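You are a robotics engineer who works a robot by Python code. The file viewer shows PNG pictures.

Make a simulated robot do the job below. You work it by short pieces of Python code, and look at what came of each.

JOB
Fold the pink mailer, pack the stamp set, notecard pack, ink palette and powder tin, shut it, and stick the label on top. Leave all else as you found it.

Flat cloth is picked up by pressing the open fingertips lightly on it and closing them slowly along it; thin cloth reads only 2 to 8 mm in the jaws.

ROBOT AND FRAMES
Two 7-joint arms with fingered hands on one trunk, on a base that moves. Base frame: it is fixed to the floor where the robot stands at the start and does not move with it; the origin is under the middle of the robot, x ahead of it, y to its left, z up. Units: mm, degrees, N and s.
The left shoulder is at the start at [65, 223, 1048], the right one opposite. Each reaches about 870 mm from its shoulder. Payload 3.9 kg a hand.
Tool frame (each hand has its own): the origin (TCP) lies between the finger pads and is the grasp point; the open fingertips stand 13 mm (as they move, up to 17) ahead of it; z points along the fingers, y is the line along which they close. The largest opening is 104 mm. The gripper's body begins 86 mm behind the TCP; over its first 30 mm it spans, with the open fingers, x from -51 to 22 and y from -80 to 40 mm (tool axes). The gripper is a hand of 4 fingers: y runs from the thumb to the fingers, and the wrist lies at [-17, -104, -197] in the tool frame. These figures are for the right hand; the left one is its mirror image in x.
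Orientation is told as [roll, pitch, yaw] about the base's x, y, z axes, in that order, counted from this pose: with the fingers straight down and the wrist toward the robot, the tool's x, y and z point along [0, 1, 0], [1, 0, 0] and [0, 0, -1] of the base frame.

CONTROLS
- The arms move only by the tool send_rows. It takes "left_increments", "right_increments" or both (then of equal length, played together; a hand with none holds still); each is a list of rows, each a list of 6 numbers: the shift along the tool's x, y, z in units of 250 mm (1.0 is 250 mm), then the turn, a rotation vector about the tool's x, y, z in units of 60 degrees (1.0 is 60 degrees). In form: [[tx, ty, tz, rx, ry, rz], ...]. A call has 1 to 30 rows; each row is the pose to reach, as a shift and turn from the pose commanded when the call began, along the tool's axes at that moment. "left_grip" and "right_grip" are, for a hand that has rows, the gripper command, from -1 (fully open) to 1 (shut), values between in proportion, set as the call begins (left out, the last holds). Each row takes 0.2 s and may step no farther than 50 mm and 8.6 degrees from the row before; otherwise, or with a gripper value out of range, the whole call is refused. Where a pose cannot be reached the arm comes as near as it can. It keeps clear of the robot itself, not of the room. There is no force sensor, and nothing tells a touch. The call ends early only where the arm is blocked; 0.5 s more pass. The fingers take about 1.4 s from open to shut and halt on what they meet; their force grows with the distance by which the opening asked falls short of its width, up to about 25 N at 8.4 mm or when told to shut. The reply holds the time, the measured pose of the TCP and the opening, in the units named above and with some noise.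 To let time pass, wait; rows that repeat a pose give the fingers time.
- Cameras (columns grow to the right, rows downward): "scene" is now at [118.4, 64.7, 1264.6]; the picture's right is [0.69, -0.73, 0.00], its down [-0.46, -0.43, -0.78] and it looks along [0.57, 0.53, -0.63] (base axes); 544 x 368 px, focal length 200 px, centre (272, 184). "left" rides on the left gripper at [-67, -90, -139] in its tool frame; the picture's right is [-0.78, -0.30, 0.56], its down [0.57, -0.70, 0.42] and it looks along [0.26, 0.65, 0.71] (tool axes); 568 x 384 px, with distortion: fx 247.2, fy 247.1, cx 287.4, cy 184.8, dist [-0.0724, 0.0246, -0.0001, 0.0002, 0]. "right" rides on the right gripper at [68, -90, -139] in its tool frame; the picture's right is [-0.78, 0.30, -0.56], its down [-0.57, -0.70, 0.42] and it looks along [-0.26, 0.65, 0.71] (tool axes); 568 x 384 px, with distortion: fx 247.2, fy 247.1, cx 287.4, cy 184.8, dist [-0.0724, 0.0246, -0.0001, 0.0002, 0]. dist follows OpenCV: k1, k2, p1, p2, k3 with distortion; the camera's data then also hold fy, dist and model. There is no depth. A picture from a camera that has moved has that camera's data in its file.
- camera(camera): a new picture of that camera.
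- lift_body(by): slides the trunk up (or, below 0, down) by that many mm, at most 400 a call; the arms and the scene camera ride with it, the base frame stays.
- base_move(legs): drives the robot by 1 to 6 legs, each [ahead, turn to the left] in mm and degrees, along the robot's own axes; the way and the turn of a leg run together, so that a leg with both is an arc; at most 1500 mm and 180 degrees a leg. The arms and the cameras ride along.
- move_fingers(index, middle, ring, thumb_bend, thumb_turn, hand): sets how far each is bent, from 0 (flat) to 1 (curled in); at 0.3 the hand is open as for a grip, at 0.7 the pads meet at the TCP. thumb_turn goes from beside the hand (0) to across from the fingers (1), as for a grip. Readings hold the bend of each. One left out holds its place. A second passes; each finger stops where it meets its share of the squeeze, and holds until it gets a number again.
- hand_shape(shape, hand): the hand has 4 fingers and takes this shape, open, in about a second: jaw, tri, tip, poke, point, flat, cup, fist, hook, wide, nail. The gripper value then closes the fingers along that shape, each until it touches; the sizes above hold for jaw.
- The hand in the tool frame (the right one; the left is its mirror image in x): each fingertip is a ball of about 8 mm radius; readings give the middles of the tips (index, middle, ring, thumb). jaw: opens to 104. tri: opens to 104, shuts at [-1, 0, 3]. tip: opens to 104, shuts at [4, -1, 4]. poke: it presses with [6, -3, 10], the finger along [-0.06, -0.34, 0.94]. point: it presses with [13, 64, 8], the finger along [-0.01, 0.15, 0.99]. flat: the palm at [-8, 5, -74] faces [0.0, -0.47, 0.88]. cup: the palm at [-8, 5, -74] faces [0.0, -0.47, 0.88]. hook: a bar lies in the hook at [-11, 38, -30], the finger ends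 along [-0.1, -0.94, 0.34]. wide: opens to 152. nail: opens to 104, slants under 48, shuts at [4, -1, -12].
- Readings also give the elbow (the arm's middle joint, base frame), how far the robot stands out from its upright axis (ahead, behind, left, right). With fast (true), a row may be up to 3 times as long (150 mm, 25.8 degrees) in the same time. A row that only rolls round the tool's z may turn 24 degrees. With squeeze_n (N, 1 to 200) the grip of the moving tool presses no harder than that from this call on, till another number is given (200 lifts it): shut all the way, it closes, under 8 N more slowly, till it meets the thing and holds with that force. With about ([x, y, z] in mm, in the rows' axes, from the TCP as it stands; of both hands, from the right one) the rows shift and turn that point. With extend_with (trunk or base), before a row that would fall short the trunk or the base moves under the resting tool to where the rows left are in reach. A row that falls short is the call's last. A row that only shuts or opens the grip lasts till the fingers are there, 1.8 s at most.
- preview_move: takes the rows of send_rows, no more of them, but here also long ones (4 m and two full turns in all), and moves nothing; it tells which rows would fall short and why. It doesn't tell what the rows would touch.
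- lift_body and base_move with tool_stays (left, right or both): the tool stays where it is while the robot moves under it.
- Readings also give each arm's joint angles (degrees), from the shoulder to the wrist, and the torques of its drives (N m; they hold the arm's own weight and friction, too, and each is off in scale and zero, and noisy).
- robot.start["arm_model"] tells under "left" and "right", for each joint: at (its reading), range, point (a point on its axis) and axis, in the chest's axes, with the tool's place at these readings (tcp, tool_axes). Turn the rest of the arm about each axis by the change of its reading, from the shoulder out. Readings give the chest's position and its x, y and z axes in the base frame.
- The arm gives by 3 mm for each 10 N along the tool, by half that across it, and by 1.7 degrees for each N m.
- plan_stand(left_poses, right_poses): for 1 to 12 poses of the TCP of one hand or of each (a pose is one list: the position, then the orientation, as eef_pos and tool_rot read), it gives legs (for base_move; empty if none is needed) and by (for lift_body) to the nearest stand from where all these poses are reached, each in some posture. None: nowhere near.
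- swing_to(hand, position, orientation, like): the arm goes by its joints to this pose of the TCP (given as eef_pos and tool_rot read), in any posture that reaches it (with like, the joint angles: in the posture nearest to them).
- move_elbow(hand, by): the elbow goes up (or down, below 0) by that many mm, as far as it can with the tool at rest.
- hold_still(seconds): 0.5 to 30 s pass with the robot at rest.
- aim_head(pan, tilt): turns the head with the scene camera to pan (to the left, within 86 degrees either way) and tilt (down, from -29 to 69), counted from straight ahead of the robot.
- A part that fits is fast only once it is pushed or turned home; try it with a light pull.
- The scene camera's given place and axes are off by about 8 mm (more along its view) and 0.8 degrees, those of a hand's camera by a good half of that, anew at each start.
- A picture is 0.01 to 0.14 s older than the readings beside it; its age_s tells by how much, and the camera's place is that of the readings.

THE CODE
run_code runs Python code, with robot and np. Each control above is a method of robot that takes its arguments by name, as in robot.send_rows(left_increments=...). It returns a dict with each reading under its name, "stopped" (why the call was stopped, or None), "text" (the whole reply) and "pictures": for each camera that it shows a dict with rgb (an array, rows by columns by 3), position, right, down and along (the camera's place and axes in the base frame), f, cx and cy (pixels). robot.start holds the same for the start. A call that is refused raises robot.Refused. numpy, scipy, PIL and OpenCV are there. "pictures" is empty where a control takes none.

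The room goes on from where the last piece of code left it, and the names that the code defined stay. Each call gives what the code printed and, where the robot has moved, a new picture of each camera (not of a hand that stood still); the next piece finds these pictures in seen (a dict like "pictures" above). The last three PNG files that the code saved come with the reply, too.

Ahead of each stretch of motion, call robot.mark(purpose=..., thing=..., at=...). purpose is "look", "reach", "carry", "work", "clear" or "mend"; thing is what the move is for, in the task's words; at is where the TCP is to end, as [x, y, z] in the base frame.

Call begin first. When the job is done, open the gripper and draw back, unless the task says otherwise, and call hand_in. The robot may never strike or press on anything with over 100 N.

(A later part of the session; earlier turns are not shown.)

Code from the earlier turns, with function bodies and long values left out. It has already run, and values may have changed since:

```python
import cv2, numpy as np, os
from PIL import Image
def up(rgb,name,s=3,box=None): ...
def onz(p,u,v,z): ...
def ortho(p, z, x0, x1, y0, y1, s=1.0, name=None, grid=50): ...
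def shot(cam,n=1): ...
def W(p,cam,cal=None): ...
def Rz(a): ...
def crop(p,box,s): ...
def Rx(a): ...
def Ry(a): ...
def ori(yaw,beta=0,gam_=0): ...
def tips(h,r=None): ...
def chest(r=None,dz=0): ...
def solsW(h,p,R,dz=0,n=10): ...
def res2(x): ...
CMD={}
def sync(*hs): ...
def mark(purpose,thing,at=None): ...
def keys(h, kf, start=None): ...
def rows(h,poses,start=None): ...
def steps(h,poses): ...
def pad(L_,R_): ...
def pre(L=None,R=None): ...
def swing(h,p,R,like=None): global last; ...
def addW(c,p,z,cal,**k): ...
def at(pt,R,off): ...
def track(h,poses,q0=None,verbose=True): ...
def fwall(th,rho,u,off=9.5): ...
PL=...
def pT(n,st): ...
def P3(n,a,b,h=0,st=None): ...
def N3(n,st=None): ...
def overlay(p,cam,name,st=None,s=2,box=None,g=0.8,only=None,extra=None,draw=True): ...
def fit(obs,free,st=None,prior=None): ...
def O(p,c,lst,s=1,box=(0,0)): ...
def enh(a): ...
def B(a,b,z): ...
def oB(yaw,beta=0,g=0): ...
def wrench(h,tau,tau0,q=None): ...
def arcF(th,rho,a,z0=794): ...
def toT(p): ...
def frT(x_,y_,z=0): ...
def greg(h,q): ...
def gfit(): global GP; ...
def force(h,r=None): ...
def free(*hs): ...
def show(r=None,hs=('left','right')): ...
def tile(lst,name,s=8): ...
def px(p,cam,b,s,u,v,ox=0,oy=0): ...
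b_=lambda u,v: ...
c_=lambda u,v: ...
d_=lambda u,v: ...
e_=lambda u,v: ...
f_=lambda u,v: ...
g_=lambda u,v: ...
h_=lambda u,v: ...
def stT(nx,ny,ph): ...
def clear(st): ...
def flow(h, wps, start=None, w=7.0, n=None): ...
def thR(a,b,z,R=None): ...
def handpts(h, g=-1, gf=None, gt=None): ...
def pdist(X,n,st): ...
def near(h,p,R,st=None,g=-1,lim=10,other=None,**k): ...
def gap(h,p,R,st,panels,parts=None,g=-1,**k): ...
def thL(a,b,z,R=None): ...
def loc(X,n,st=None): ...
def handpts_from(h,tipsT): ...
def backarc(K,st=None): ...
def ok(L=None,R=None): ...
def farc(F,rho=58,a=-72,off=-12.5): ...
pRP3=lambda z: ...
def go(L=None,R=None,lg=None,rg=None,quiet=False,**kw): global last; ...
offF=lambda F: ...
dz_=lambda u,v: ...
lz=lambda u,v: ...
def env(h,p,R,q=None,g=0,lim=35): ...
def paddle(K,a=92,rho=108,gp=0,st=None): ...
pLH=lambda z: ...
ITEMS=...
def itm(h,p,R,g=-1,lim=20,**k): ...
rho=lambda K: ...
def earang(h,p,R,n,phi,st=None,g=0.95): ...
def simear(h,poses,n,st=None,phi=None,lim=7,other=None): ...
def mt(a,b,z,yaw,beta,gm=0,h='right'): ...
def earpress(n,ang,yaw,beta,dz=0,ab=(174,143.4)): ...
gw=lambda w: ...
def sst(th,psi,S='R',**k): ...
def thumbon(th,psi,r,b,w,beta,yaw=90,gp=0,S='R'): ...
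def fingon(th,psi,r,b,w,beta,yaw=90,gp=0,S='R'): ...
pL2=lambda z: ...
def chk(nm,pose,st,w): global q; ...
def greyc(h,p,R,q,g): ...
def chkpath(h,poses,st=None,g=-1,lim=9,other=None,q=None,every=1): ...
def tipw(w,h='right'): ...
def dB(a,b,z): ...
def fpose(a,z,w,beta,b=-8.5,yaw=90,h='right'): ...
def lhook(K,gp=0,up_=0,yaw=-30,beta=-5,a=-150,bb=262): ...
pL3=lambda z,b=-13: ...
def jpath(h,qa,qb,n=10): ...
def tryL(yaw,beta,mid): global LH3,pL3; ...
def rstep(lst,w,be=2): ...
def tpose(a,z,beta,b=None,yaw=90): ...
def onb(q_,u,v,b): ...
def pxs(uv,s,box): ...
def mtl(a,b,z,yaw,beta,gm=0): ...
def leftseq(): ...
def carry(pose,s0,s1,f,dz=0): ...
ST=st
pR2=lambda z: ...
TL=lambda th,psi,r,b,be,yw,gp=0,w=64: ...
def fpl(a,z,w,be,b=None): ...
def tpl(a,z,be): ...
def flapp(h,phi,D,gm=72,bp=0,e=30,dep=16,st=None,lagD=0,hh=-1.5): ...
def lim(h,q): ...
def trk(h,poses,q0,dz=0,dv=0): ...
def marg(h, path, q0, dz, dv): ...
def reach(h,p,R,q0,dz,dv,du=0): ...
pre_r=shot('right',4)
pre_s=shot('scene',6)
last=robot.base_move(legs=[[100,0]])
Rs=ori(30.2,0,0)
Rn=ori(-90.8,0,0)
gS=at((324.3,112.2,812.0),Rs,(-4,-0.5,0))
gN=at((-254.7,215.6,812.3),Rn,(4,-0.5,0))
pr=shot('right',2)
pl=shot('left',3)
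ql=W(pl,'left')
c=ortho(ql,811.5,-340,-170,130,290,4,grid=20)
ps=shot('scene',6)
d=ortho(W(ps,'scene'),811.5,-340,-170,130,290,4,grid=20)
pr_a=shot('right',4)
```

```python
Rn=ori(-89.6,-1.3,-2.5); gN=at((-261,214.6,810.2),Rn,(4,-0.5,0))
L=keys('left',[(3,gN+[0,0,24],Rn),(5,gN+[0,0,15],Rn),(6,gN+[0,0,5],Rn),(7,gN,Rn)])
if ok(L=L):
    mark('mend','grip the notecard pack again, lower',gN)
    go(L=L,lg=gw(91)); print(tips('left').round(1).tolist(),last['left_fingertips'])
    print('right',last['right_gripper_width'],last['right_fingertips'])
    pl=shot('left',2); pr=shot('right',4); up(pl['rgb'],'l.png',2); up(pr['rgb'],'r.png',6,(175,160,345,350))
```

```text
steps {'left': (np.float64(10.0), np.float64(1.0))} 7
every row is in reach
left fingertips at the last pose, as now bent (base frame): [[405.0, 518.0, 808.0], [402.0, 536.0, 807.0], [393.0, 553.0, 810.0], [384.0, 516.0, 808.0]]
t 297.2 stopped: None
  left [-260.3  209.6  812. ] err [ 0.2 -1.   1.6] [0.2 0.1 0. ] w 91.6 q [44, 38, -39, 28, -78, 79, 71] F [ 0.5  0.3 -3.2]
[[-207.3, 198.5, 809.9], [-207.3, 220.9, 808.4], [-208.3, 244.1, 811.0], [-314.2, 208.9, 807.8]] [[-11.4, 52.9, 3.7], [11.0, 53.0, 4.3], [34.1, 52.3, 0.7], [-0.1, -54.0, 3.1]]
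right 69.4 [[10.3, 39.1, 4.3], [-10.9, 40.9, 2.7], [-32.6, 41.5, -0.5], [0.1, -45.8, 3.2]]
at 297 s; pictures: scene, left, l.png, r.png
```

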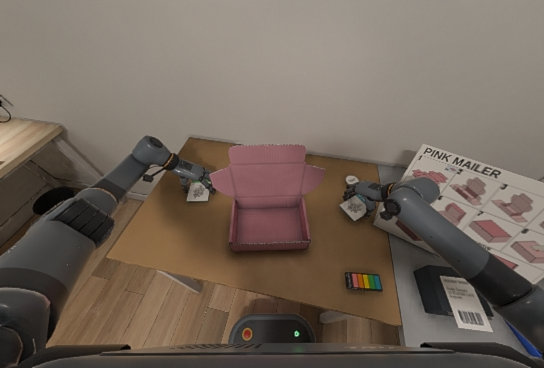

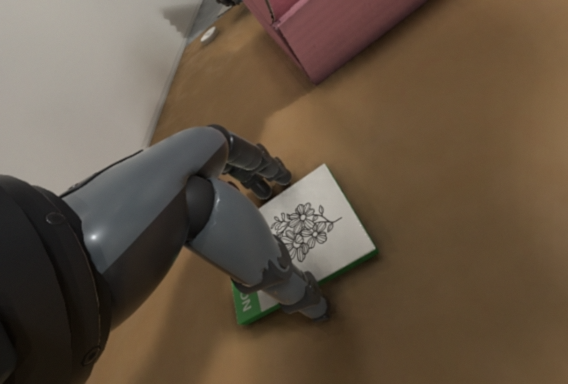

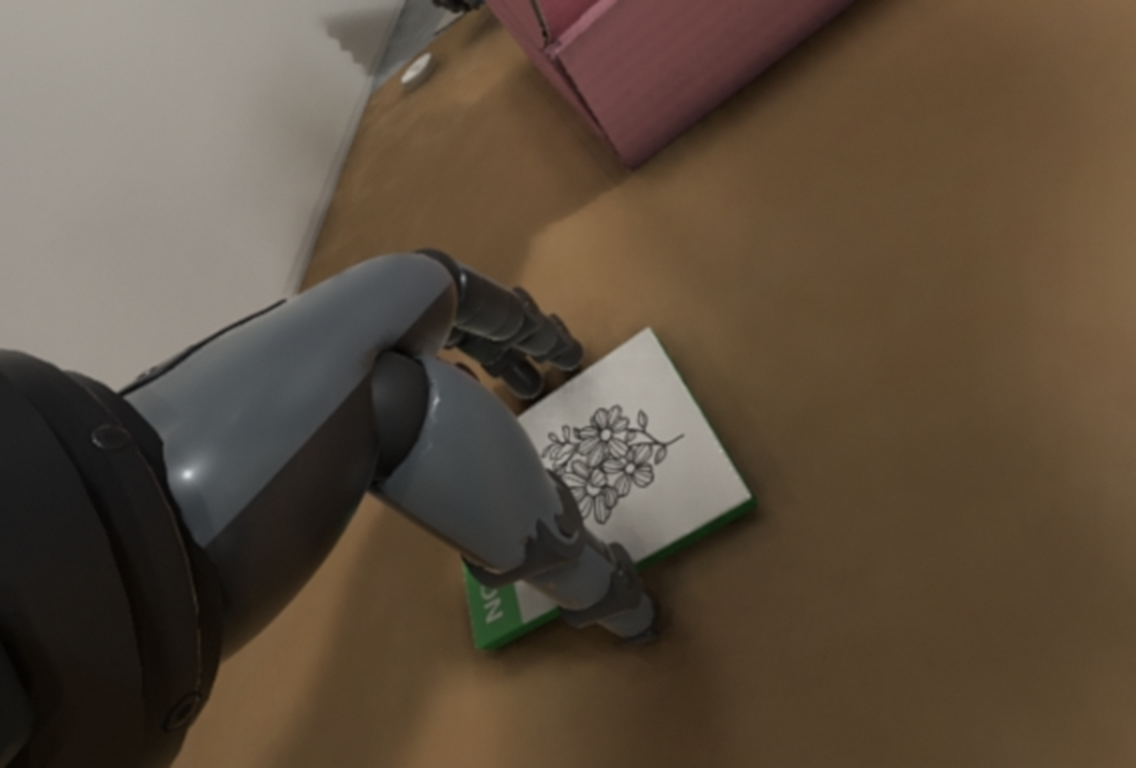

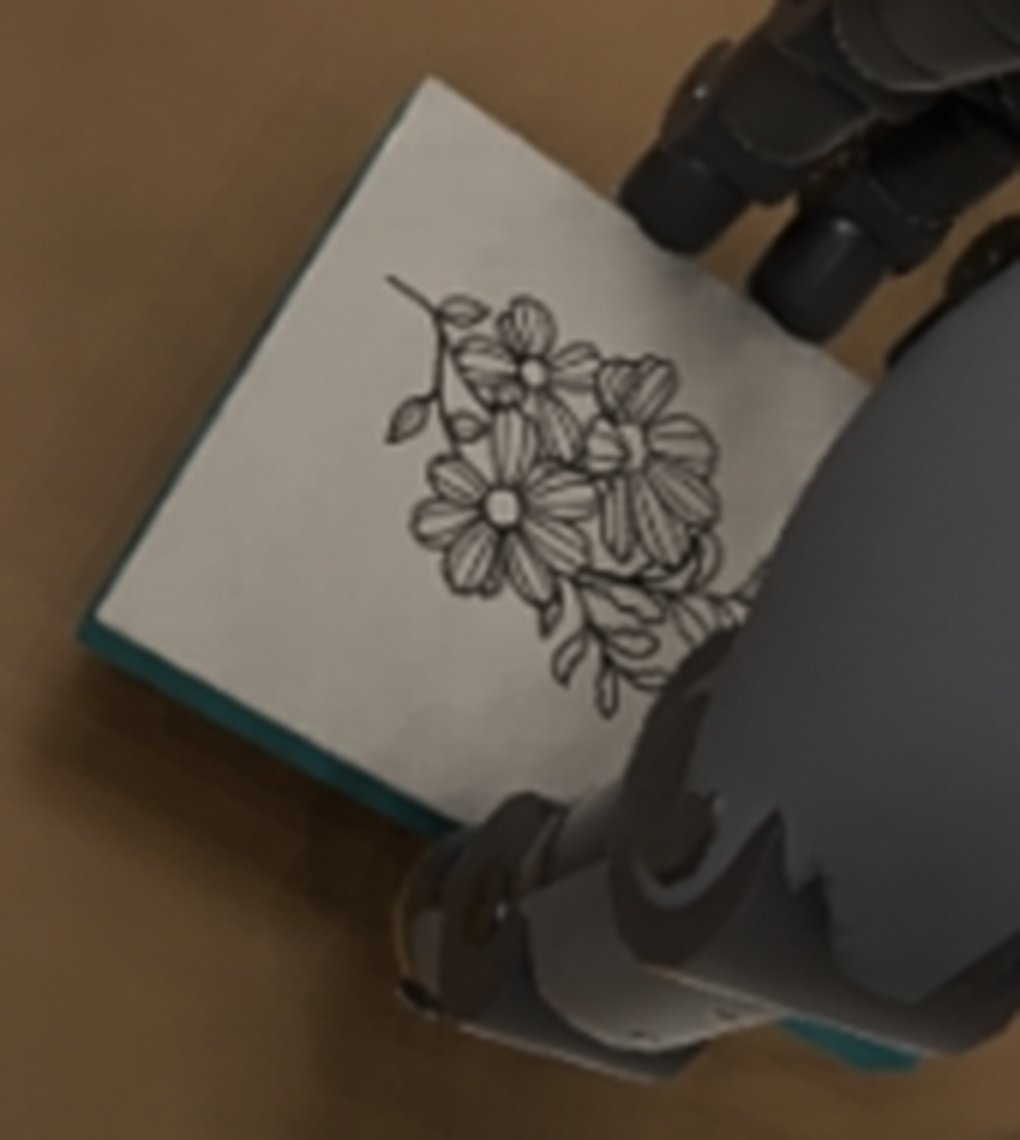

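```python
go(L=[(gN,Rn)]*5,lg=1,squeeze_n=10); print(tips('left').round(1).tolist(),last['left_fingertips'])
p1=shot('left',2)
if 72<last['left_gripper_width']<82:
    go(L=[(gN+[0,0,z],Rn) for z in (5,14,26)]); print(last['left_fingertips'])
pl=shot('left',2)
Image.fromarray(np.hstack([crop(p1,(220,150,400,340),3.5),crop(pl,(220,150,400,340),3.5)]).astype(np.uint8)).save('l.png')
```

```text
t 298.7 stopped: None
  left [-260.6  209.5  812.2] err [-0.1 -1.1  1.8] [0.2 0.1 0. ] w 78.3 q [44, 38, -39, 28, -78, 79, 71] F [ 0.6 -0.5 -3.9]
[[-214.7, 198.3, 808.9], [-215.2, 220.1, 809.6], [-216.2, 243.0, 812.1], [-310.0, 209.1, 808.6]] [[-11.4, 45.7, 4.7], [10.3, 45.4, 3.1], [33.1, 44.7, -0.3], [0.1, -49.5, 2.6]]
t 299.8 stopped: None
  left [-261.   210.2  837.5] err [-0.6 -0.4  1.1] [ 0.1  0.3 -0.1] w 77.4 q [43, 42, -39, 36, -78, 80, 76] F [ 0.8 -0.7  0.4]
[[-10.2, 44.7, 4.6], [11.5, 43.8, 4.1], [32.9, 43.7, 0.1], [0.1, -47.1, 3.4]]
at 300 s; pictures: scene, left, l.png
```

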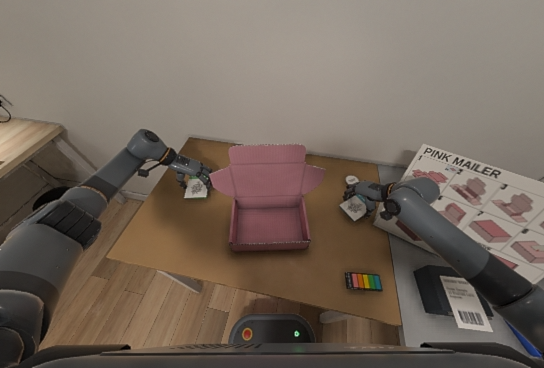

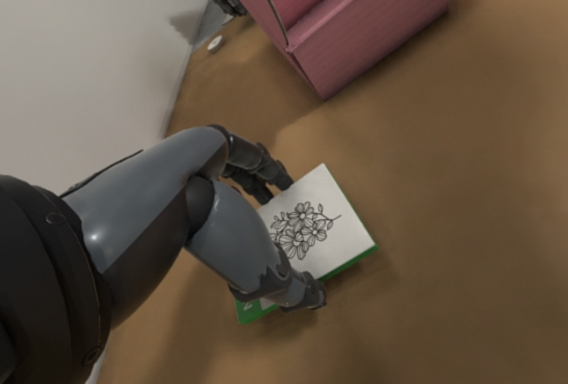

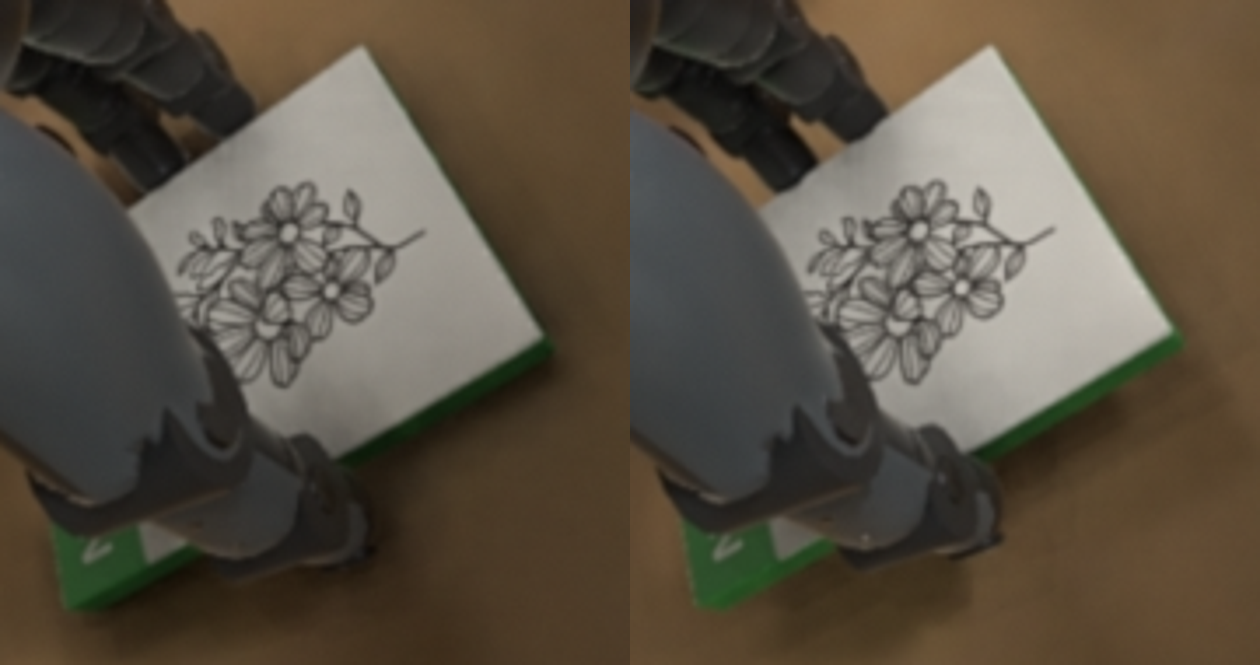

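```python
RsB=oB(90); pS=at(B(-38,8,816.3),RsB,(-4,-3,0))
Rr=flow('right',[((312,98,872),ori(36),20),((255,66,905),ori(55),28),((120,52,910),ori(82),32),(pS+[8,0,88],RsB,32),(pS+[0,0,50],RsB,22),(pS+[0,0,12],RsB,20),(pS+[0,0,3],RsB,9),(pS,RsB,3)])
L=flow('left',[((-263,200,868),None,16),((-262,140,900),None,22),((-250,56,912),Rz(1.4)@Rn,22)],n=16)
print(len(Rr),len(L))
chkpath('right',Rr,g=gw(76),lim=22,other=(*L[-1],gw(80)),every=2)
chkpath('left',L,g=gw(80),lim=22,every=3)
def itemgap(poses,ctr,half,th,st=None):
    # least distance of the held item's lower corners and edges to the box panels
    st=st or ST; out=[]
    g=np.array([[ctr[0]+sx*half[0],ctr[1]+sy*half[1],ctr[2]] for sx in np.linspace(-1,1,7) for sy in np.linspace(-1,1,7)])
    for p,R in poses:
        X=p+g@R.T; d={n:pdist(X,n,st)[0].min() for n in PL}; n=min(d,key=d.get); out.append(f'{n}:{d[n]:.0f}')
    return ' '.join(out)
print(itemgap(Rr,(-4,-3,13.5),(50,38),10)); print(itemgap(L,(4,-1,12),(55,40),10))
print(ok(L=L,R=Rr))
```

```text
21 16
0 [309  53  54] [-3, 57, -18, 115, 55, -51, -7]    
2 [290  35  83] [-3, 61, -16, 120, 64, -53, -14]    
4 [246  15 102] [-1, 63, -18, 125, 71, -57, -21]    
6 [196   8 105] [6, 61, -24, 126, 72, -61, -26] rng/dR+:16 rngP/dR+:16   
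8 [139   4 107] [15, 56, -32, 125, 72, -65, -29]    
10 [ 79   3 107] [23, 49, -40, 123, 70, -67, -29]    
12 [  9   3 105] [30, 39, -47, 118, 65, -68, -25]    
14 [-33   4 101] [34, 34, -52, 114, 64, -69, -26]    
16 [-41   4  63] [33, 31, -55, 109, 62, -65, -28] idx/eFL+:21 mid/eKL+:20 rng/eKL+:20 idx/oL+:21 mid/oL+:21 rng/oL+:22 idx/sL-:15 mid/sL-:15 rng/sL-:16 idx/iL-:14 mid/iL-:14 rng/iL-:15   
18 [-41   4  25] [31, 30, -57, 104, 61, -61, -31] idx/B+:14 mid/B+:14 rng/B+:17 th/B+:16 idx/eFL+:14 idxP/eFL+:14 idx/eKL+:18 idxP/eKL+:18 mid/eKL+:14 midP/eKL+:14 rng/eKL+:14 rngP/eKL+:14 idx/oL+:17 idxP/oL+:17 mid/oL+:17 midP/oL+:17 rng/oL+:17 rngP/oL+:17 idx/sL+:14 idxP/sL+:14 mid/sL+:14 midP/sL+:14 rng/sL+:12 rngP/sL+:12 idx/iL-:10 idxP/iL-:10 mid/iL-:10 midP/iL-:10 rng/iL-:10 rngP/iL-:10 idx/table:17 mid/table:17 rng/table:20 th/table:19   
20 [-41   4  13] [31, 30, -58, 102, 60, -59, -32] idx/B+:2 mid/B+:2 rng/B+:5 th/B+:4 idx/eFL+:14 idxP/eFL+:14 mid/eFL+:22 midP/eFL+:22 idx/eKL+:18 idxP/eKL+:18 mid/eKL+:14 midP/eKL+:14 rng/eKL+:14 rngP/eKL+:14 idx/oL+:17 idxP/oL+:17 mid/oL+:17 midP/oL+:17 rng/oL+:17 rngP/oL+:17 idx/sL+:21 idxP/sL+:16 mid/sL+:21 midP/sL+:16 rng/sL+:19 rngP/sL+:16 idx/iL-:10 idxP/iL-:10 mid/iL-:10 midP/iL-:10 rng/iL-:10 rngP/iL-:10 idx/table:5 mid/table:5 rng/table:8 th/table:7   
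0 [-268  167   42] [43, 43, -39, 36, -78, 81, 76]    
3 [-270  158   65] [41, 47, -39, 45, -76, 81, 81]    
6 [-270  134   84] [36, 53, -38, 57, -74, 80, 86]    
9 [-270   98   97] [30, 60, -36, 70, -72, 77, 90]    
12 [-266   59  105] [23, 66, -34, 81, -70, 73, 93]    
15 [-259   14  109] [14, 73, -31, 93, -68, 68, 96]    
dR:122 dR:112 dR:102 oR:91 oR:71 oR:50 oR:30 dR:18 dR:19 sR:19 sR:19 D:24 D:24 D:25 D:26 D:25 K:23 K:22 B:12 B:3 B:0
dL:110 dL:105 dL:101 dL:96 dL:92 dL:87 dL:84 dL:81 dL:79 dL:77 dL:76 dL:73 dL:71 dL:69 dL:67 dL:65
steps {'left': (np.float64(16.0), np.float64(0.2)), 'right': (np.float64(35.8), np.float64(6.3))} 21
every row is in reach
left fingertips at the last pose, as now bent (base frame): [[518.0, 396.0, 909.0], [507.0, 415.0, 909.0], [497.0, 435.0, 912.0], [430.0, 365.0, 909.0]]
right fingertips at the last pose, as now bent (base frame): [[641.0, 447.0, 813.0], [631.0, 466.0, 814.0], [622.0, 485.0, 817.0], [715.0, 493.0, 814.0]]
True
at 300 s; pictures: scene
```

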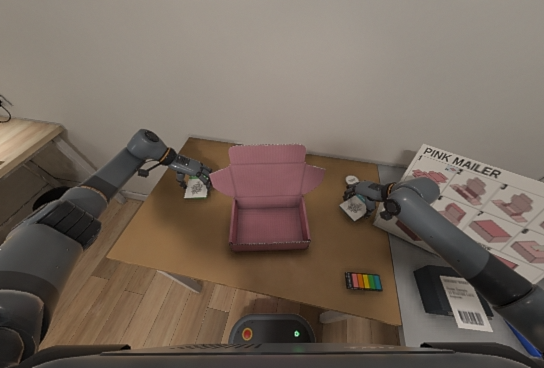

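```python
pS=at(B(-34,8,816.3),RsB,(-4,-3,0))
Rr=flow('right',[((312,96,872),ori(36),20),((255,58,905),ori(55),28),((120,46,910),ori(82),32),(pS+[8,0,88],RsB,32),(pS+[0,0,50],RsB,22),(pS+[0,0,12],RsB,20),(pS+[0,0,3],RsB,9),(pS,RsB,3)])
if ok(L=L,R=Rr):
    mark('carry','stamp set into the mailer',pS)
    go(L=L,R=Rr); print(last['right_fingertips'])
    pl=shot('left',2); pr=shot('right',2); overlay(pl,'left','l.png',s=2,draw=False); overlay(pr,'right','r.png',s=2,g=.65)
```

```text
steps {'left': (np.float64(16.0), np.float64(0.2)), 'right': (np.float64(34.8), np.float64(6.3))} 21
every row is in reach
left fingertips at the last pose, as now bent (base frame): [[518.0, 396.0, 909.0], [507.0, 415.0, 909.0], [497.0, 435.0, 912.0], [430.0, 365.0, 909.0]]
right fingertips at the last pose, as now bent (base frame): [[645.0, 449.0, 813.0], [635.0, 467.0, 814.0], [626.0, 487.0, 817.0], [718.0, 495.0, 814.0]]
t 304.4 stopped: None
  left [-249.4   56.6  913.4] err [0.6 0.6 1.4] [0.2 0.1 0.2] w 77.3 q [11, 69, -25, 93, -73, 72, 98] F [ 0.3 -0.3  1.1]
  right [-25.9  51.5 816.5] err [1.7 1.1 0.2] [ 0.1  0.2 -0.1] w 68.4 q [30, 30, -56, 103, 60, -60, -34] F [ 0.2 -1.4  1.8]
[[11.1, 40.3, 3.8], [-11.0, 40.3, 4.2], [-34.0, 39.9, -0.2], [0.1, -45.8, 3.2]]
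at 304 s; pictures: scene, right, left, l.png, r.png
```

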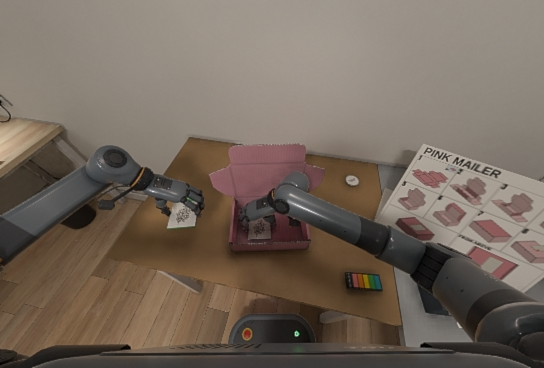

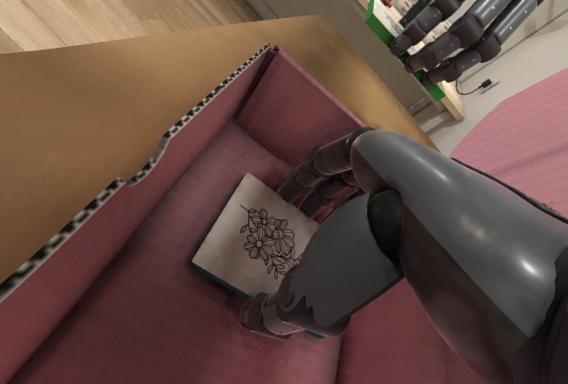

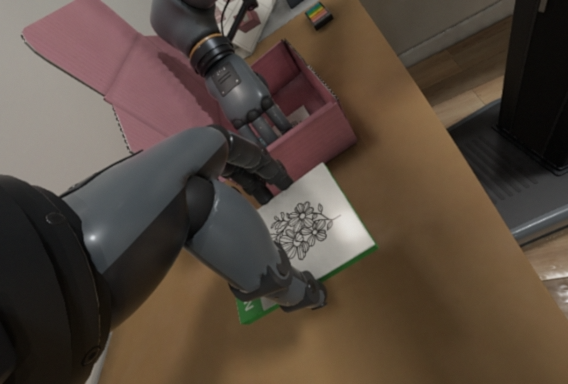

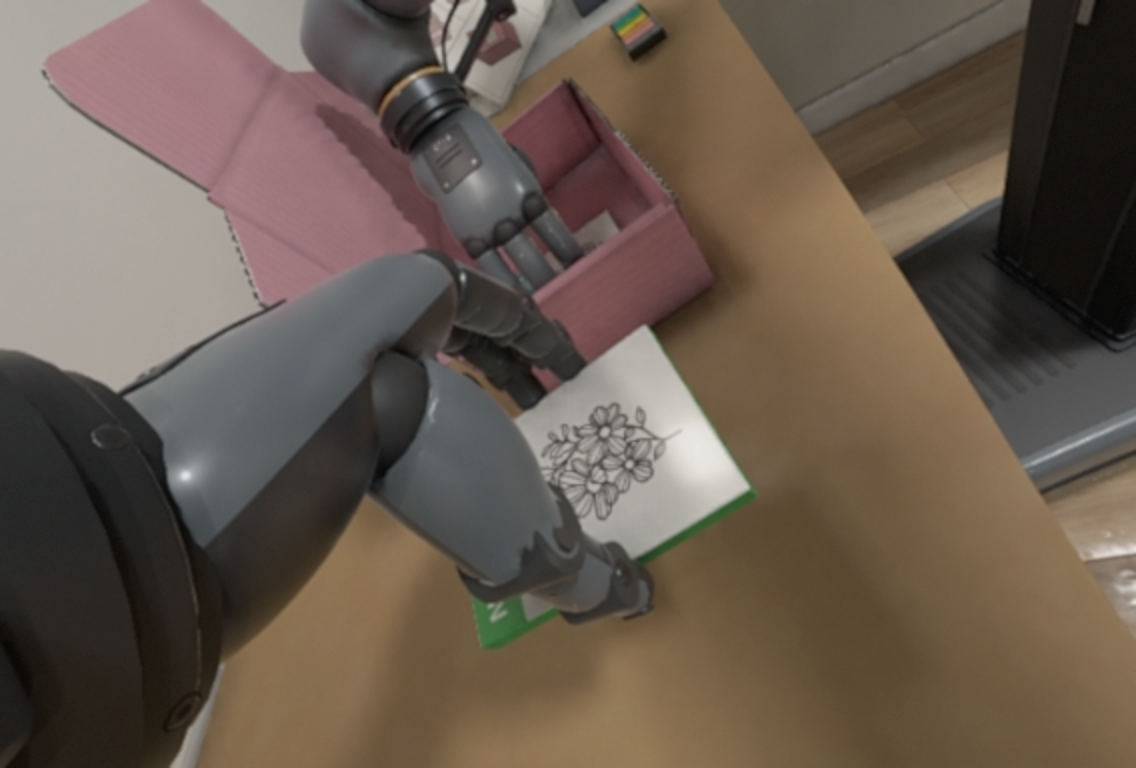

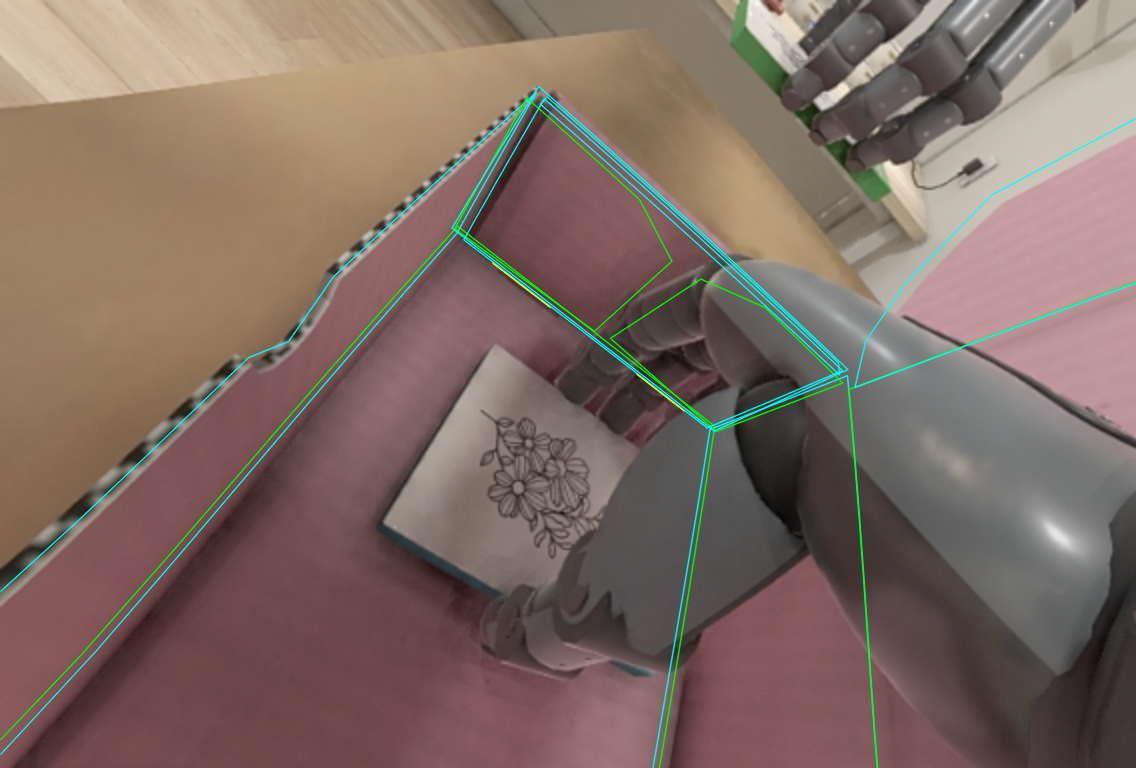

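```python
ps=shot('scene',8); qs=W(ps,'scene')
a=ortho(qs,813.5,200,370,-200,-70,3.4,grid=20); b=ortho(W(pre_r,'right'),813.5,200,370,-200,-70,3.4,grid=20)
c=ortho(qs,815,270,440,180,310,3.4,grid=20); d=ortho(W(pre_s,'scene'),815,270,440,180,310,3.4,grid=20)
Image.fromarray(np.vstack([np.hstack([a,b]),np.hstack([c,d])])).save('a.png')
qr=W(pr,'right')
for uv in [(494,345),(381,527)]: print(loc(onz(qr,*pxs(uv,2,(0,0)),813),'B'))
```

```text
[-70.  -39.9  10. ]
[  5.4 -40.6  10. ]
at 304 s; pictures: a.png
```

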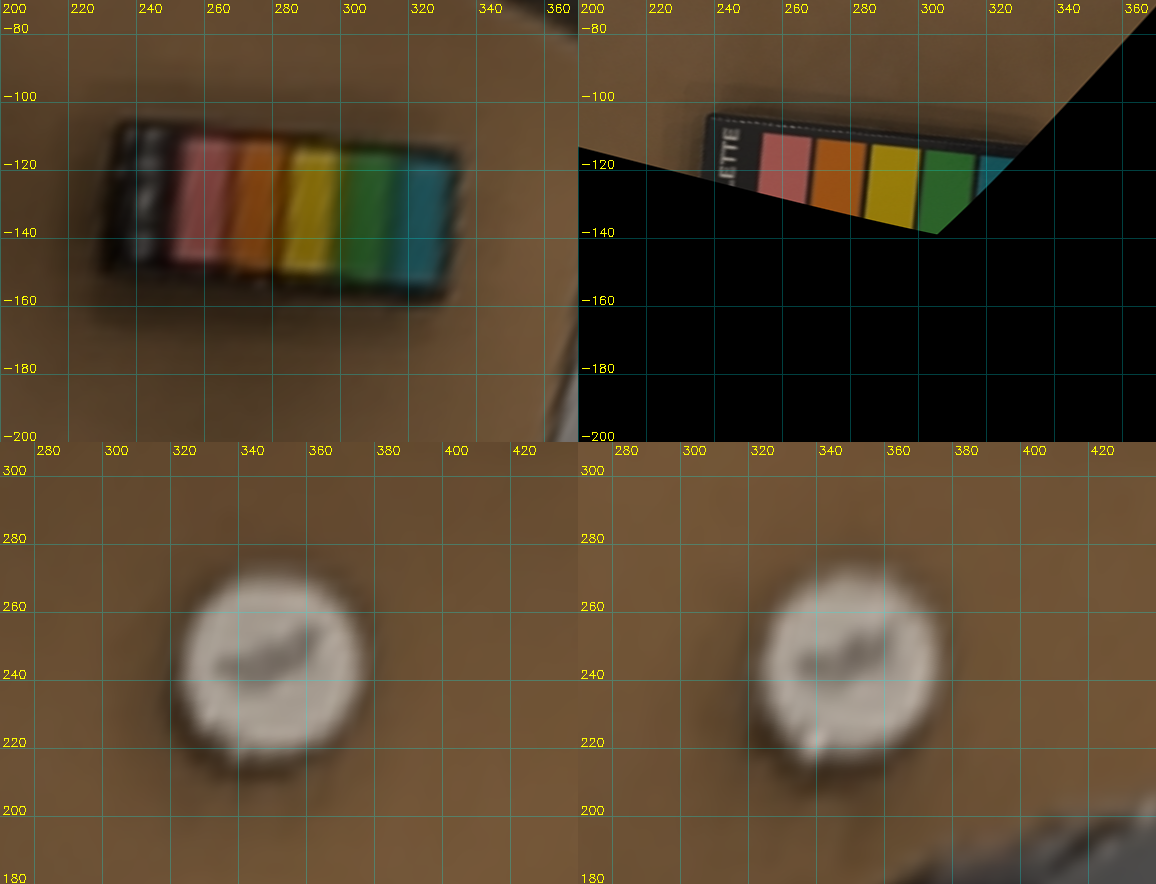

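```python
ITEMS['pal']=(np.array([[238,-104],[232,-150],[333,-158],[337,-113.5]]),813.5); ITEMS.pop('stamp'); ITEMS.pop('note')
Rp=ori(-5.3,-0.3,2.0); gP=at((285,-131.5,811.6),Rp,(-6,-0.5,0))
def rpath(hz):
    return [(pS,RsB),(pS+[0,0,2],RsB)]+flow('right',[(pS+[1,0,30],RsB,28),(pS+[5,-2,84],RsB,28),((70,20,912),oB(72),40),((190,-62,895),ori(30),40),(gP+[-8,6,hz+12],ori(0,0,2),36),(gP+[0,0,hz],Rp,14)],start=(pS+[0,0,2],RsB))
Rr=rpath(34)
RnB=Rz(0.6)@Rn; pN=at(B(-33,8,824.2),RnB,(4,-1,0))
Lm=flow('left',[((-140,53,914),RnB,30),(pN+[-6,0,82],RnB,30),(pN+[0,0,48],RnB,20),(pN+[0,0,12],RnB,18),(pN+[0,0,3],RnB,9),(pN,RnB,3)])
L=[CMD['left']]*7+Lm
print(len(Rr),len(L))
chkpath('right',Rr,g=gw(84),lim=9,other=[(p,R,gw(79)) for p,R in L],every=2)
chkpath('left',L[6:],g=gw(80),lim=12,other=[(p,R,gw(84)) for p,R in Rr[6:]],every=2)
print(itemgap(L,(4,-1,12.5),(55,40),10))
print(ok(L=L,R=Rr))
```

```text
23 21
0 [-37   4  13] [30, 29, -56, 103, 60, -61, -33] idx/B+:2 mid/B+:2 rng/B+:5 th/B+:4 idx/table:5 mid/table:5 rng/table:8 th/table:7   
2 [-37   4  27] [30, 30, -56, 105, 61, -62, -32]    
4 [-35   3  73] [32, 32, -53, 111, 63, -66, -28]    
6 [-12  -4 104] [30, 38, -50, 119, 60, -67, -20]    
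8 [ 60 -28 109] [17, 50, -43, 131, 55, -64, -11]    
10 [100 -51 107] [6, 55, -38, 139, 46, -61, -1]    
12 [132 -75 102] [-19, 19, -22, 142, 25, -82, -20]    
14 [ 163 -100   96] [-32, -21, -17, 142, 2, -89, -47]    
16 [ 196 -126   87] [-37, -21, -15, 142, -1, -83, -40]    
18 [ 234 -156   71] [-44, -21, -11, 142, 0, -74, -35]    
20 [ 258 -176   55] [-53, -21, -12, 142, -2, -61, -26]    
22 [ 266 -182   43] [-53, 70, -24, 141, -26, -43, 83]    
0 [-259   14  109] [11, 69, -26, 92, -72, 72, 98]    
2 [-204   11  111] [16, 66, -30, 97, -76, 69, 106]    
4 [-149    9  111] [21, 61, -35, 99, -81, 66, 113]    
6 [-82   6 109] [28, 55, -41, 100, -88, 64, 123]    
8 [-38   4 103] [32, 49, -45, 98, -92, 63, 128]    
10 [-32   4  69] [31, 47, -48, 95, -93, 60, 125]    
12 [-32   4  33] [29, 45, -50, 90, -94, 57, 121]    
14 [-32   4  21] [29, 44, -51, 88, -94, 56, 120] idx/B+:11 mid/B+:10 th/B+:11   
dL:65 dL:65 dL:65 dL:65 dL:65 dL:65 dL:65 dL:41 dL:19 dL:11 dL:12 dL:13 dL:18 D:21 D:21 D:20 K:19 K:18 K:16 B:8 B:5
steps {'left': (np.float64(35.1), np.float64(0.2)), 'right': (np.float64(40.4), np.float64(6.1))} 23
every row is in reach
left fingertips at the last pose, as now bent (base frame): [[726.0, 485.0, 822.0], [716.0, 504.0, 821.0], [706.0, 524.0, 824.0], [640.0, 454.0, 821.0]]
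right fingertips at the last pose, as now bent (base frame): [[1007.0, 473.0, 842.0], [1028.0, 480.0, 841.0], [1049.0, 486.0, 844.0], [1046.0, 394.0, 842.0]]
True
at 304 s; pictures: scene
```

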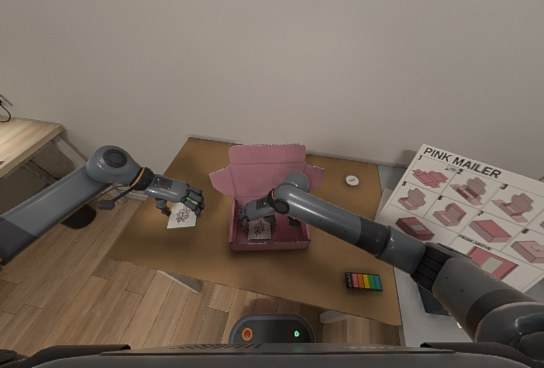

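```python
Rr=[(pS,RsB),(pS+[0,0,2],RsB)]+flow('right',[(pS+[1,0,30],RsB,28),(pS+[5,-2,84],RsB,28),((80,40,908),oB(78),40),((205,22,897),ori(50),40),((272,-55,858),ori(15,0,1),32),(gP+[0,2,26],Rp,26)],start=(pS+[0,0,2],RsB))
Lm=flow('left',[((-140,44,914),RnB,30),(pN+[-6,-5,84],RnB,30),(pN+[0,0,48],RnB,20),(pN+[0,0,12],RnB,18),(pN+[0,0,3],RnB,9),(pN,RnB,3)])
L=[CMD['left']]*7+Lm
print(len(Rr),len(L))
chkpath('right',Rr,g=gw(84),lim=15,other=[(p,R,gw(79)) for p,R in L],every=2)
print(itemgap(L,(4,-1,12.5),(55,40),10))
print(ok(L=L,R=Rr))
```

```text
23 21
0 [-37   4  13] [30, 29, -56, 103, 60, -61, -33] idx/B+:2 mid/B+:2 rng/B+:5 th/B+:4 idx/iL-:12 idxP/iL-:12 mid/iL-:12 midP/iL-:12 rng/iL-:12 rngP/iL-:12 idx/table:5 mid/table:5 rng/table:8 th/table:7   
2 [-37   4  27] [30, 30, -56, 105, 61, -62, -32] idx/B+:15 mid/B+:15 idx/sL+:15 idxP/sL+:15 mid/sL+:15 midP/sL+:15 rng/sL+:14 rngP/sL+:14 idx/iL-:12 idxP/iL-:12 mid/iL-:12 midP/iL-:12 rng/iL-:12 rngP/iL-:12   
4 [-35   3  74] [32, 32, -53, 111, 63, -66, -28]    
6 [-10  -1 102] [31, 37, -50, 118, 62, -68, -23]    
8 [ 70  -8 105] [21, 50, -42, 126, 64, -65, -22]    
10 [128 -15 103] [11, 58, -35, 131, 61, -60, -15]    
12 [177 -23  97] [0, 63, -27, 134, 57, -55, -8] idx/oR-:15 idx/sR-:14   
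14 [210 -36  90] [-11, 64, -22, 137, 48, -51, 2]    
16 [237 -59  77] [-23, 62, -17, 139, 36, -49, 12]    
18 [256 -89  62] [-34, 55, -15, 140, 23, -48, 20]    
20 [ 264 -127   48] [-45, 45, -16, 142, 7, -48, 28]    
22 [ 266 -180   35] [-58, 32, -18, 142, -11, -43, 35]    
dL:65 dL:65 dL:65 dL:65 dL:65 dL:65 dL:65 dL:42 dL:23 dL:20 dL:21 dL:21 sL:20 sL:26 D:26 D:23 K:19 K:18 K:16 B:8 B:5
steps {'left': (np.float64(35.0), np.float64(0.2)), 'right': (np.float64(42.3), np.float64(6.8))} 23
every row is in reach
left fingertips at the last pose, as now bent (base frame): [[726.0, 485.0, 822.0], [716.0, 504.0, 821.0], [706.0, 524.0, 824.0], [640.0, 454.0, 821.0]]
right fingertips at the last pose, as now bent (base frame): [[1006.0, 475.0, 834.0], [1027.0, 482.0, 833.0], [1048.0, 488.0, 836.0], [1045.0, 396.0, 834.0]]
True
at 304 s; pictures: scene
```

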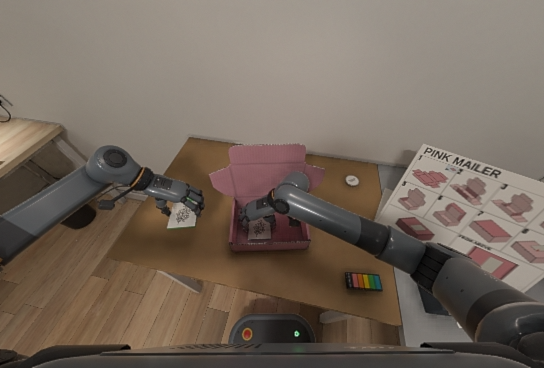

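```python
mark('clear','stamp set',Rr[6][0])
go(R=Rr[:7],rg=gw(84),quiet=True)
mark('carry','notecard pack into the mailer',pN)
go(L=Lm,R=Rr[7:]); print(last['chest position'])
pl=shot('left',2); pr=shot('right',3); overlay(pl,'left','l.png',s=2,g=.65,draw=False); up(pr['rgb'],'r.png',2)
ortho(W(pr,'right'),813.5,200,370,-200,-70,4,'a.png',grid=20);
```

```text
t 311.0 stopped: None
  left [-20.7  49.4 824.3] err [ 1.9 -1.  -0.1] [-0.1  0.1 -0.1] w 74.5 q [27, 42, -47, 89, -96, 58, 120] F [-0.4  0.5 -3.1]
  right [ 279.8 -127.5  836.8] err [ 0.7  0.9 -1. ] [ 0.  -0.  -0.2] w 82.5 q [-58, 26, -17, 142, -8, -44, 28] F [-1.4 -2.   1.9]
[894.0, 90.0, 1258.3]
at 311 s; pictures: scene, right, left, l.png, r.png, a.png
```

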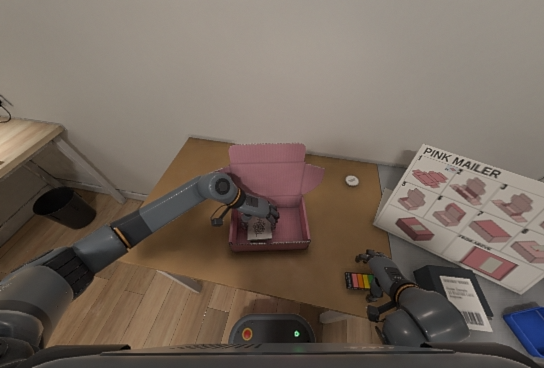

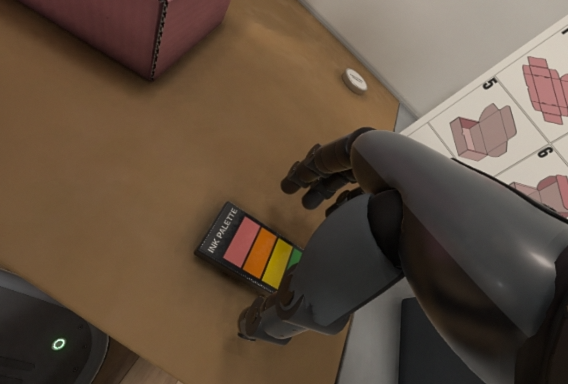

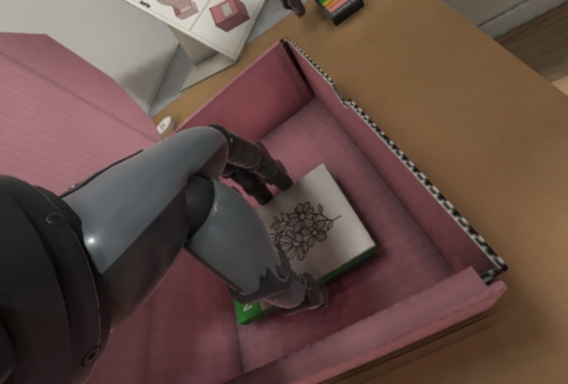

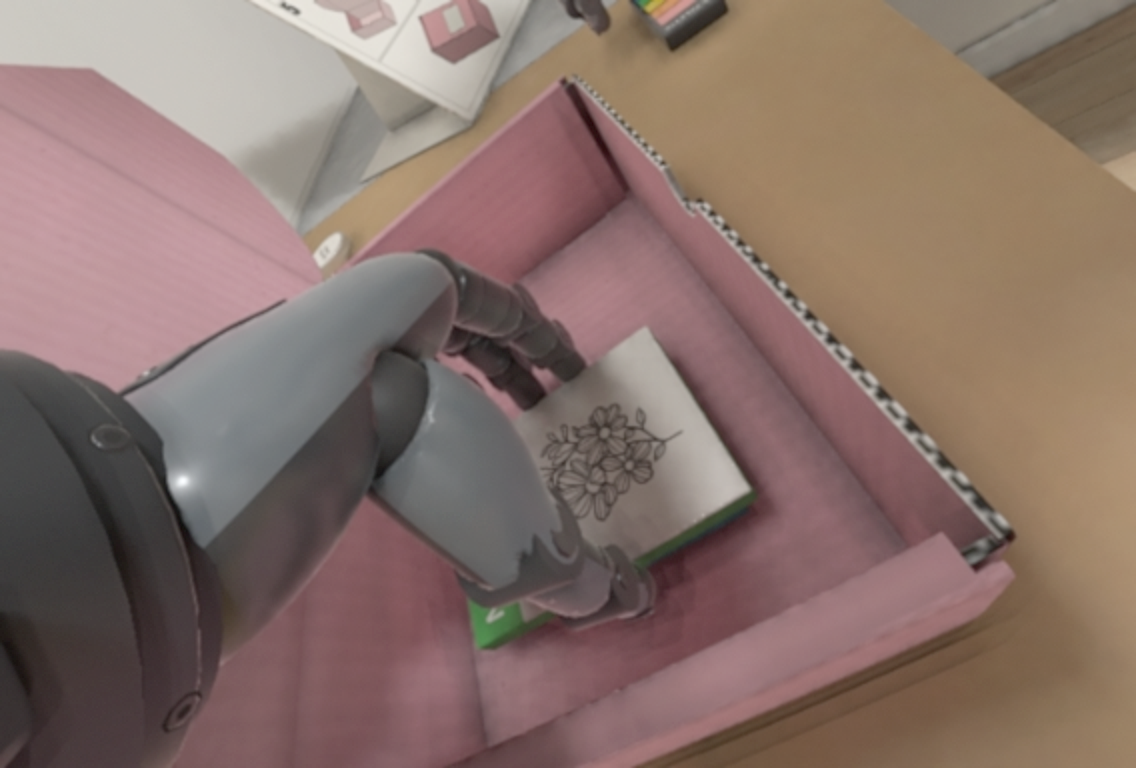

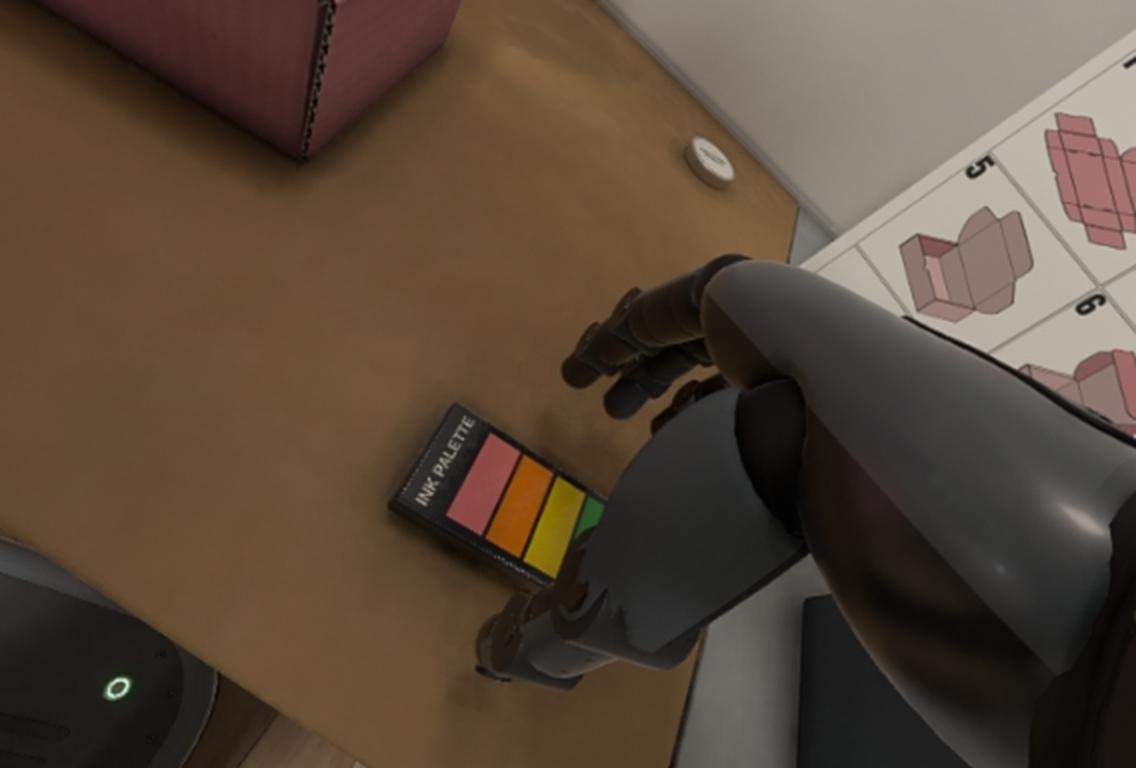

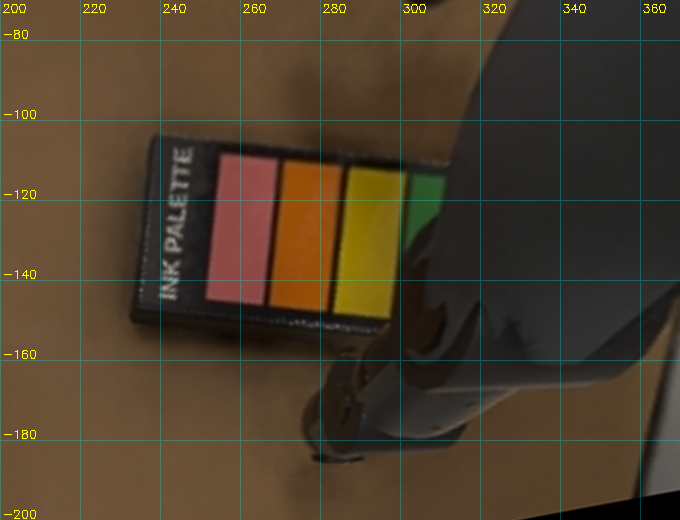

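```python
def flapq(h,phi,D,gm=62,bp=0,e=52,dep=15,st=None,lagD=0,lagP=0,hh=-1.5):
    # thumb behind (outside), fingers in front (inside)
    st=dict(st or ST,D=D,dL=phi,dR=phi); m=1 if h=='right' else -1; n='dR' if m>0 else 'dL'
    Rp,t=pT(n,st); g=np.radians(gm+lagD)
    z=np.array([-m*np.cos(g),-np.sin(g),0]); y=np.array([0,0,1.]); x=np.cross(y,z)
    Rt=Rp@Ry(m*lagP)@np.array([x,y,z]).T@Rx(bp)
    a=109.5+e*0.951-dep*0.309; b=299-e*0.309-dep*0.951
    return at(Rp@np.array([m*a,b,hh])+t,Rt,[0,-0.5,3]),Rt
qL=last['left_joint angles']; qR=[30,30,-56,103,60,-60,-34]
for dv in (-110,-50,0):
 for gm,b0 in ((60,25),(72,25),(72,12)):
  for h,q0 in (('left',qL),('right',qR)):
    pre_=[(B(-200*(1 if h=='left' else -1),-10,1020),oB((1 if h=='right' else -1)*y_,10)) for y_ in (100,130,160)]
    path=pre_+[flapq(h,ph,D,gm=gm,bp=bp) for ph,D,bp in [(0,0,b0),(30,3,b0*.7),(60,10,b0*.3),(92,20,-5),(92,38,-10),(92,54,-15)]]
    Q,em=marg(h,path,q0,0,dv)
    print(dv,gm,b0,h,round(em,1),'lim',round(min(lim(h,q) for q in Q)),Q[3].round().astype(int).tolist(),Q[6].round().astype(int).tolist(),Q[-1].round().astype(int).tolist())
for T in (0,20,30,40,50,60): print(T,near('left',*flapq('left',92,54,gm=66,bp=-15),st=dict(ST,D=54,dL=92,dR=92,T=T),g=0.95,lim=8),'|',near('left',*flapp('left',92,54,gm=66,bp=32),st=dict(ST,D=54,dL=92,dR=92,T=T),g=0.95,lim=8))
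```

```text
-110 60 25 left 0.1 lim 16 [67, 51, -71, 53, -59, 87, 11] [57, 80, -83, 111, -77, 3, 99] [39, 72, -85, 103, -116, -36, 98]
-110 60 25 right 0.1 lim 14 [66, 45, -55, 68, 110, -92, -150] [25, 65, -49, 125, 46, -27, -41] [-1, 53, -46, 112, 11, 15, -59]
-110 72 25 left 0.0 lim 16 [73, 48, -76, 53, -66, 89, 17] [52, 77, -73, 107, -69, 19, 99] [-12, 39, -24, 105, -61, 25, 15]
-110 72 25 right 0.1 lim 14 [72, 43, -63, 69, 105, -93, -144] [43, 70, -60, 123, 67, -28, -40] [6, 60, -50, 116, 17, 7, -48]
-110 72 12 left 0.1 lim 9 [78, 33, -82, 25, -61, 106, 5] [54, 77, -75, 107, -67, 18, 97] [-12, 39, -24, 105, -61, 25, 15]
-110 72 12 right 0.1 lim 7 [79, 26, -64, 37, 108, -108, -157] [43, 71, -61, 123, 67, -28, -40] [5, 60, -50, 116, 16, 7, -48]
-50 60 25 left 0.2 lim 18 [60, 61, -65, 74, -61, 83, 18] [34, 83, -56, 123, -112, 13, 130] [15, 75, -63, 113, -127, -30, 98]
-50 60 25 right 0.1 lim 9 [58, 55, -52, 89, 110, -87, -142] [14, 68, -45, 135, 35, -28, -35] [-14, 52, -41, 117, -2, 16, -54]
-50 72 25 left 0.1 lim 18 [67, 59, -70, 74, -69, 86, 26] [49, 84, -72, 118, -80, 15, 110] [35, 80, -83, 116, -113, -29, 102]
-50 72 25 right 0.1 lim 10 [65, 54, -60, 91, 106, -90, -135] [33, 76, -56, 134, 55, -28, -31] [-9, 59, -44, 122, 0, 8, -40]
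-50 72 12 left 0.1 lim 16 [72, 50, -76, 57, -62, 99, 19] [54, 85, -79, 119, -77, 13, 109] [37, 80, -85, 115, -113, -29, 101]
-50 72 12 right 0.1 lim 10 [71, 44, -63, 72, 113, -102, -142] [35, 77, -59, 134, 54, -26, -29] [-9, 59, -44, 121, -3, 9, -38]
0 60 25 left 0.2 lim 13 [52, 68, -59, 87, -63, 80, 23] [10, 82, -34, 131, -118, 18, 130] [4, 76, -58, 118, -129, -31, 93]
0 60 25 right 0.1 lim 2 [51, 62, -48, 104, 110, -85, -137] [8, 75, -48, 142, 19, -24, -21] [-27, 46, -34, 119, -24, 21, -41]
0 72 25 left 0.1 lim 15 [60, 65, -65, 88, -71, 85, 32] [42, 90, -66, 128, -93, 15, 123] [15, 83, -68, 122, -119, -26, 99]
0 72 25 right 0.4 lim 2 [59, 60, -56, 105, 105, -88, -129] [1, 56, -27, 142, 52, -50, -47] [-37, 7, -9, 137, 72, -57, -141]
0 72 12 left 0.2 lim 15 [66, 58, -71, 74, -64, 96, 26] [49, 91, -74, 128, -93, 12, 124] [16, 83, -68, 122, -119, -26, 99]
0 72 12 right 0.2 lim 2 [65, 53, -59, 90, 114, -99, -134] [35, 85, -67, 142, 36, -21, -14] [-23, 55, -36, 123, -28, 14, -21]
0 idx/dL+:0 mid/dL+:0 rng/dL+:-1 th/dL-:-1 | idx/D+:7 idx/dL-:-2 mid/dL-:-2 rng/dL-:-0 th/dL+:-3 thP/dL+:2
20 idx/dL+:0 mid/dL+:0 rng/dL+:-1 th/dL-:-1 | idx/D+:7 idx/dL-:-2 mid/dL-:-2 rng/dL-:-0 th/dL+:-3 thP/dL+:2
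30 palm/T+:4 rng/T+:7 rngP/T+:-1 idx/dL+:0 mid/dL+:0 rng/dL+:-1 th/dL-:-1 | idx/D+:7 thP/T+:8 thM/T+:7 idx/dL-:-2 mid/dL-:-2 rng/dL-:-0 th/dL+:-3 thP/dL+:2
40 palm/T-:2 rng/T+:2 rngP/T+:-9 idx/dL+:0 mid/dL+:0 rng/dL+:-1 th/dL-:-1 | idx/D+:7 thP/T+:0 thM/T+:-1 idx/dL-:-2 mid/dL-:-2 rng/dL-:-0 th/dL+:-3 thP/dL+:2
50 palm/T-:8 midP/T+:1 rng/T+:-5 rngP/T-:-10 idx/dL+:0 mid/dL+:0 rng/dL+:-1 th/dL-:-1 | idx/D+:7 thP/T+:-6 thM/T+:-7 idx/dL-:-2 mid/dL-:-2 rng/dL-:-0 th/dL+:-3 thP/dL+:2
60 midP/T+:-8 rng/T+:-10 rngP/T+:-10 idx/dL+:0 mid/dL+:0 rng/dL+:-1 th/dL-:-1 | idx/D+:7 thP/T+:-9 thM/T-:-7 idx/dL-:-2 mid/dL-:-2 rng/dL-:-0 th/dL+:-3 thP/dL+:2
at 311 s; pictures: none, as the robot has not moved
```

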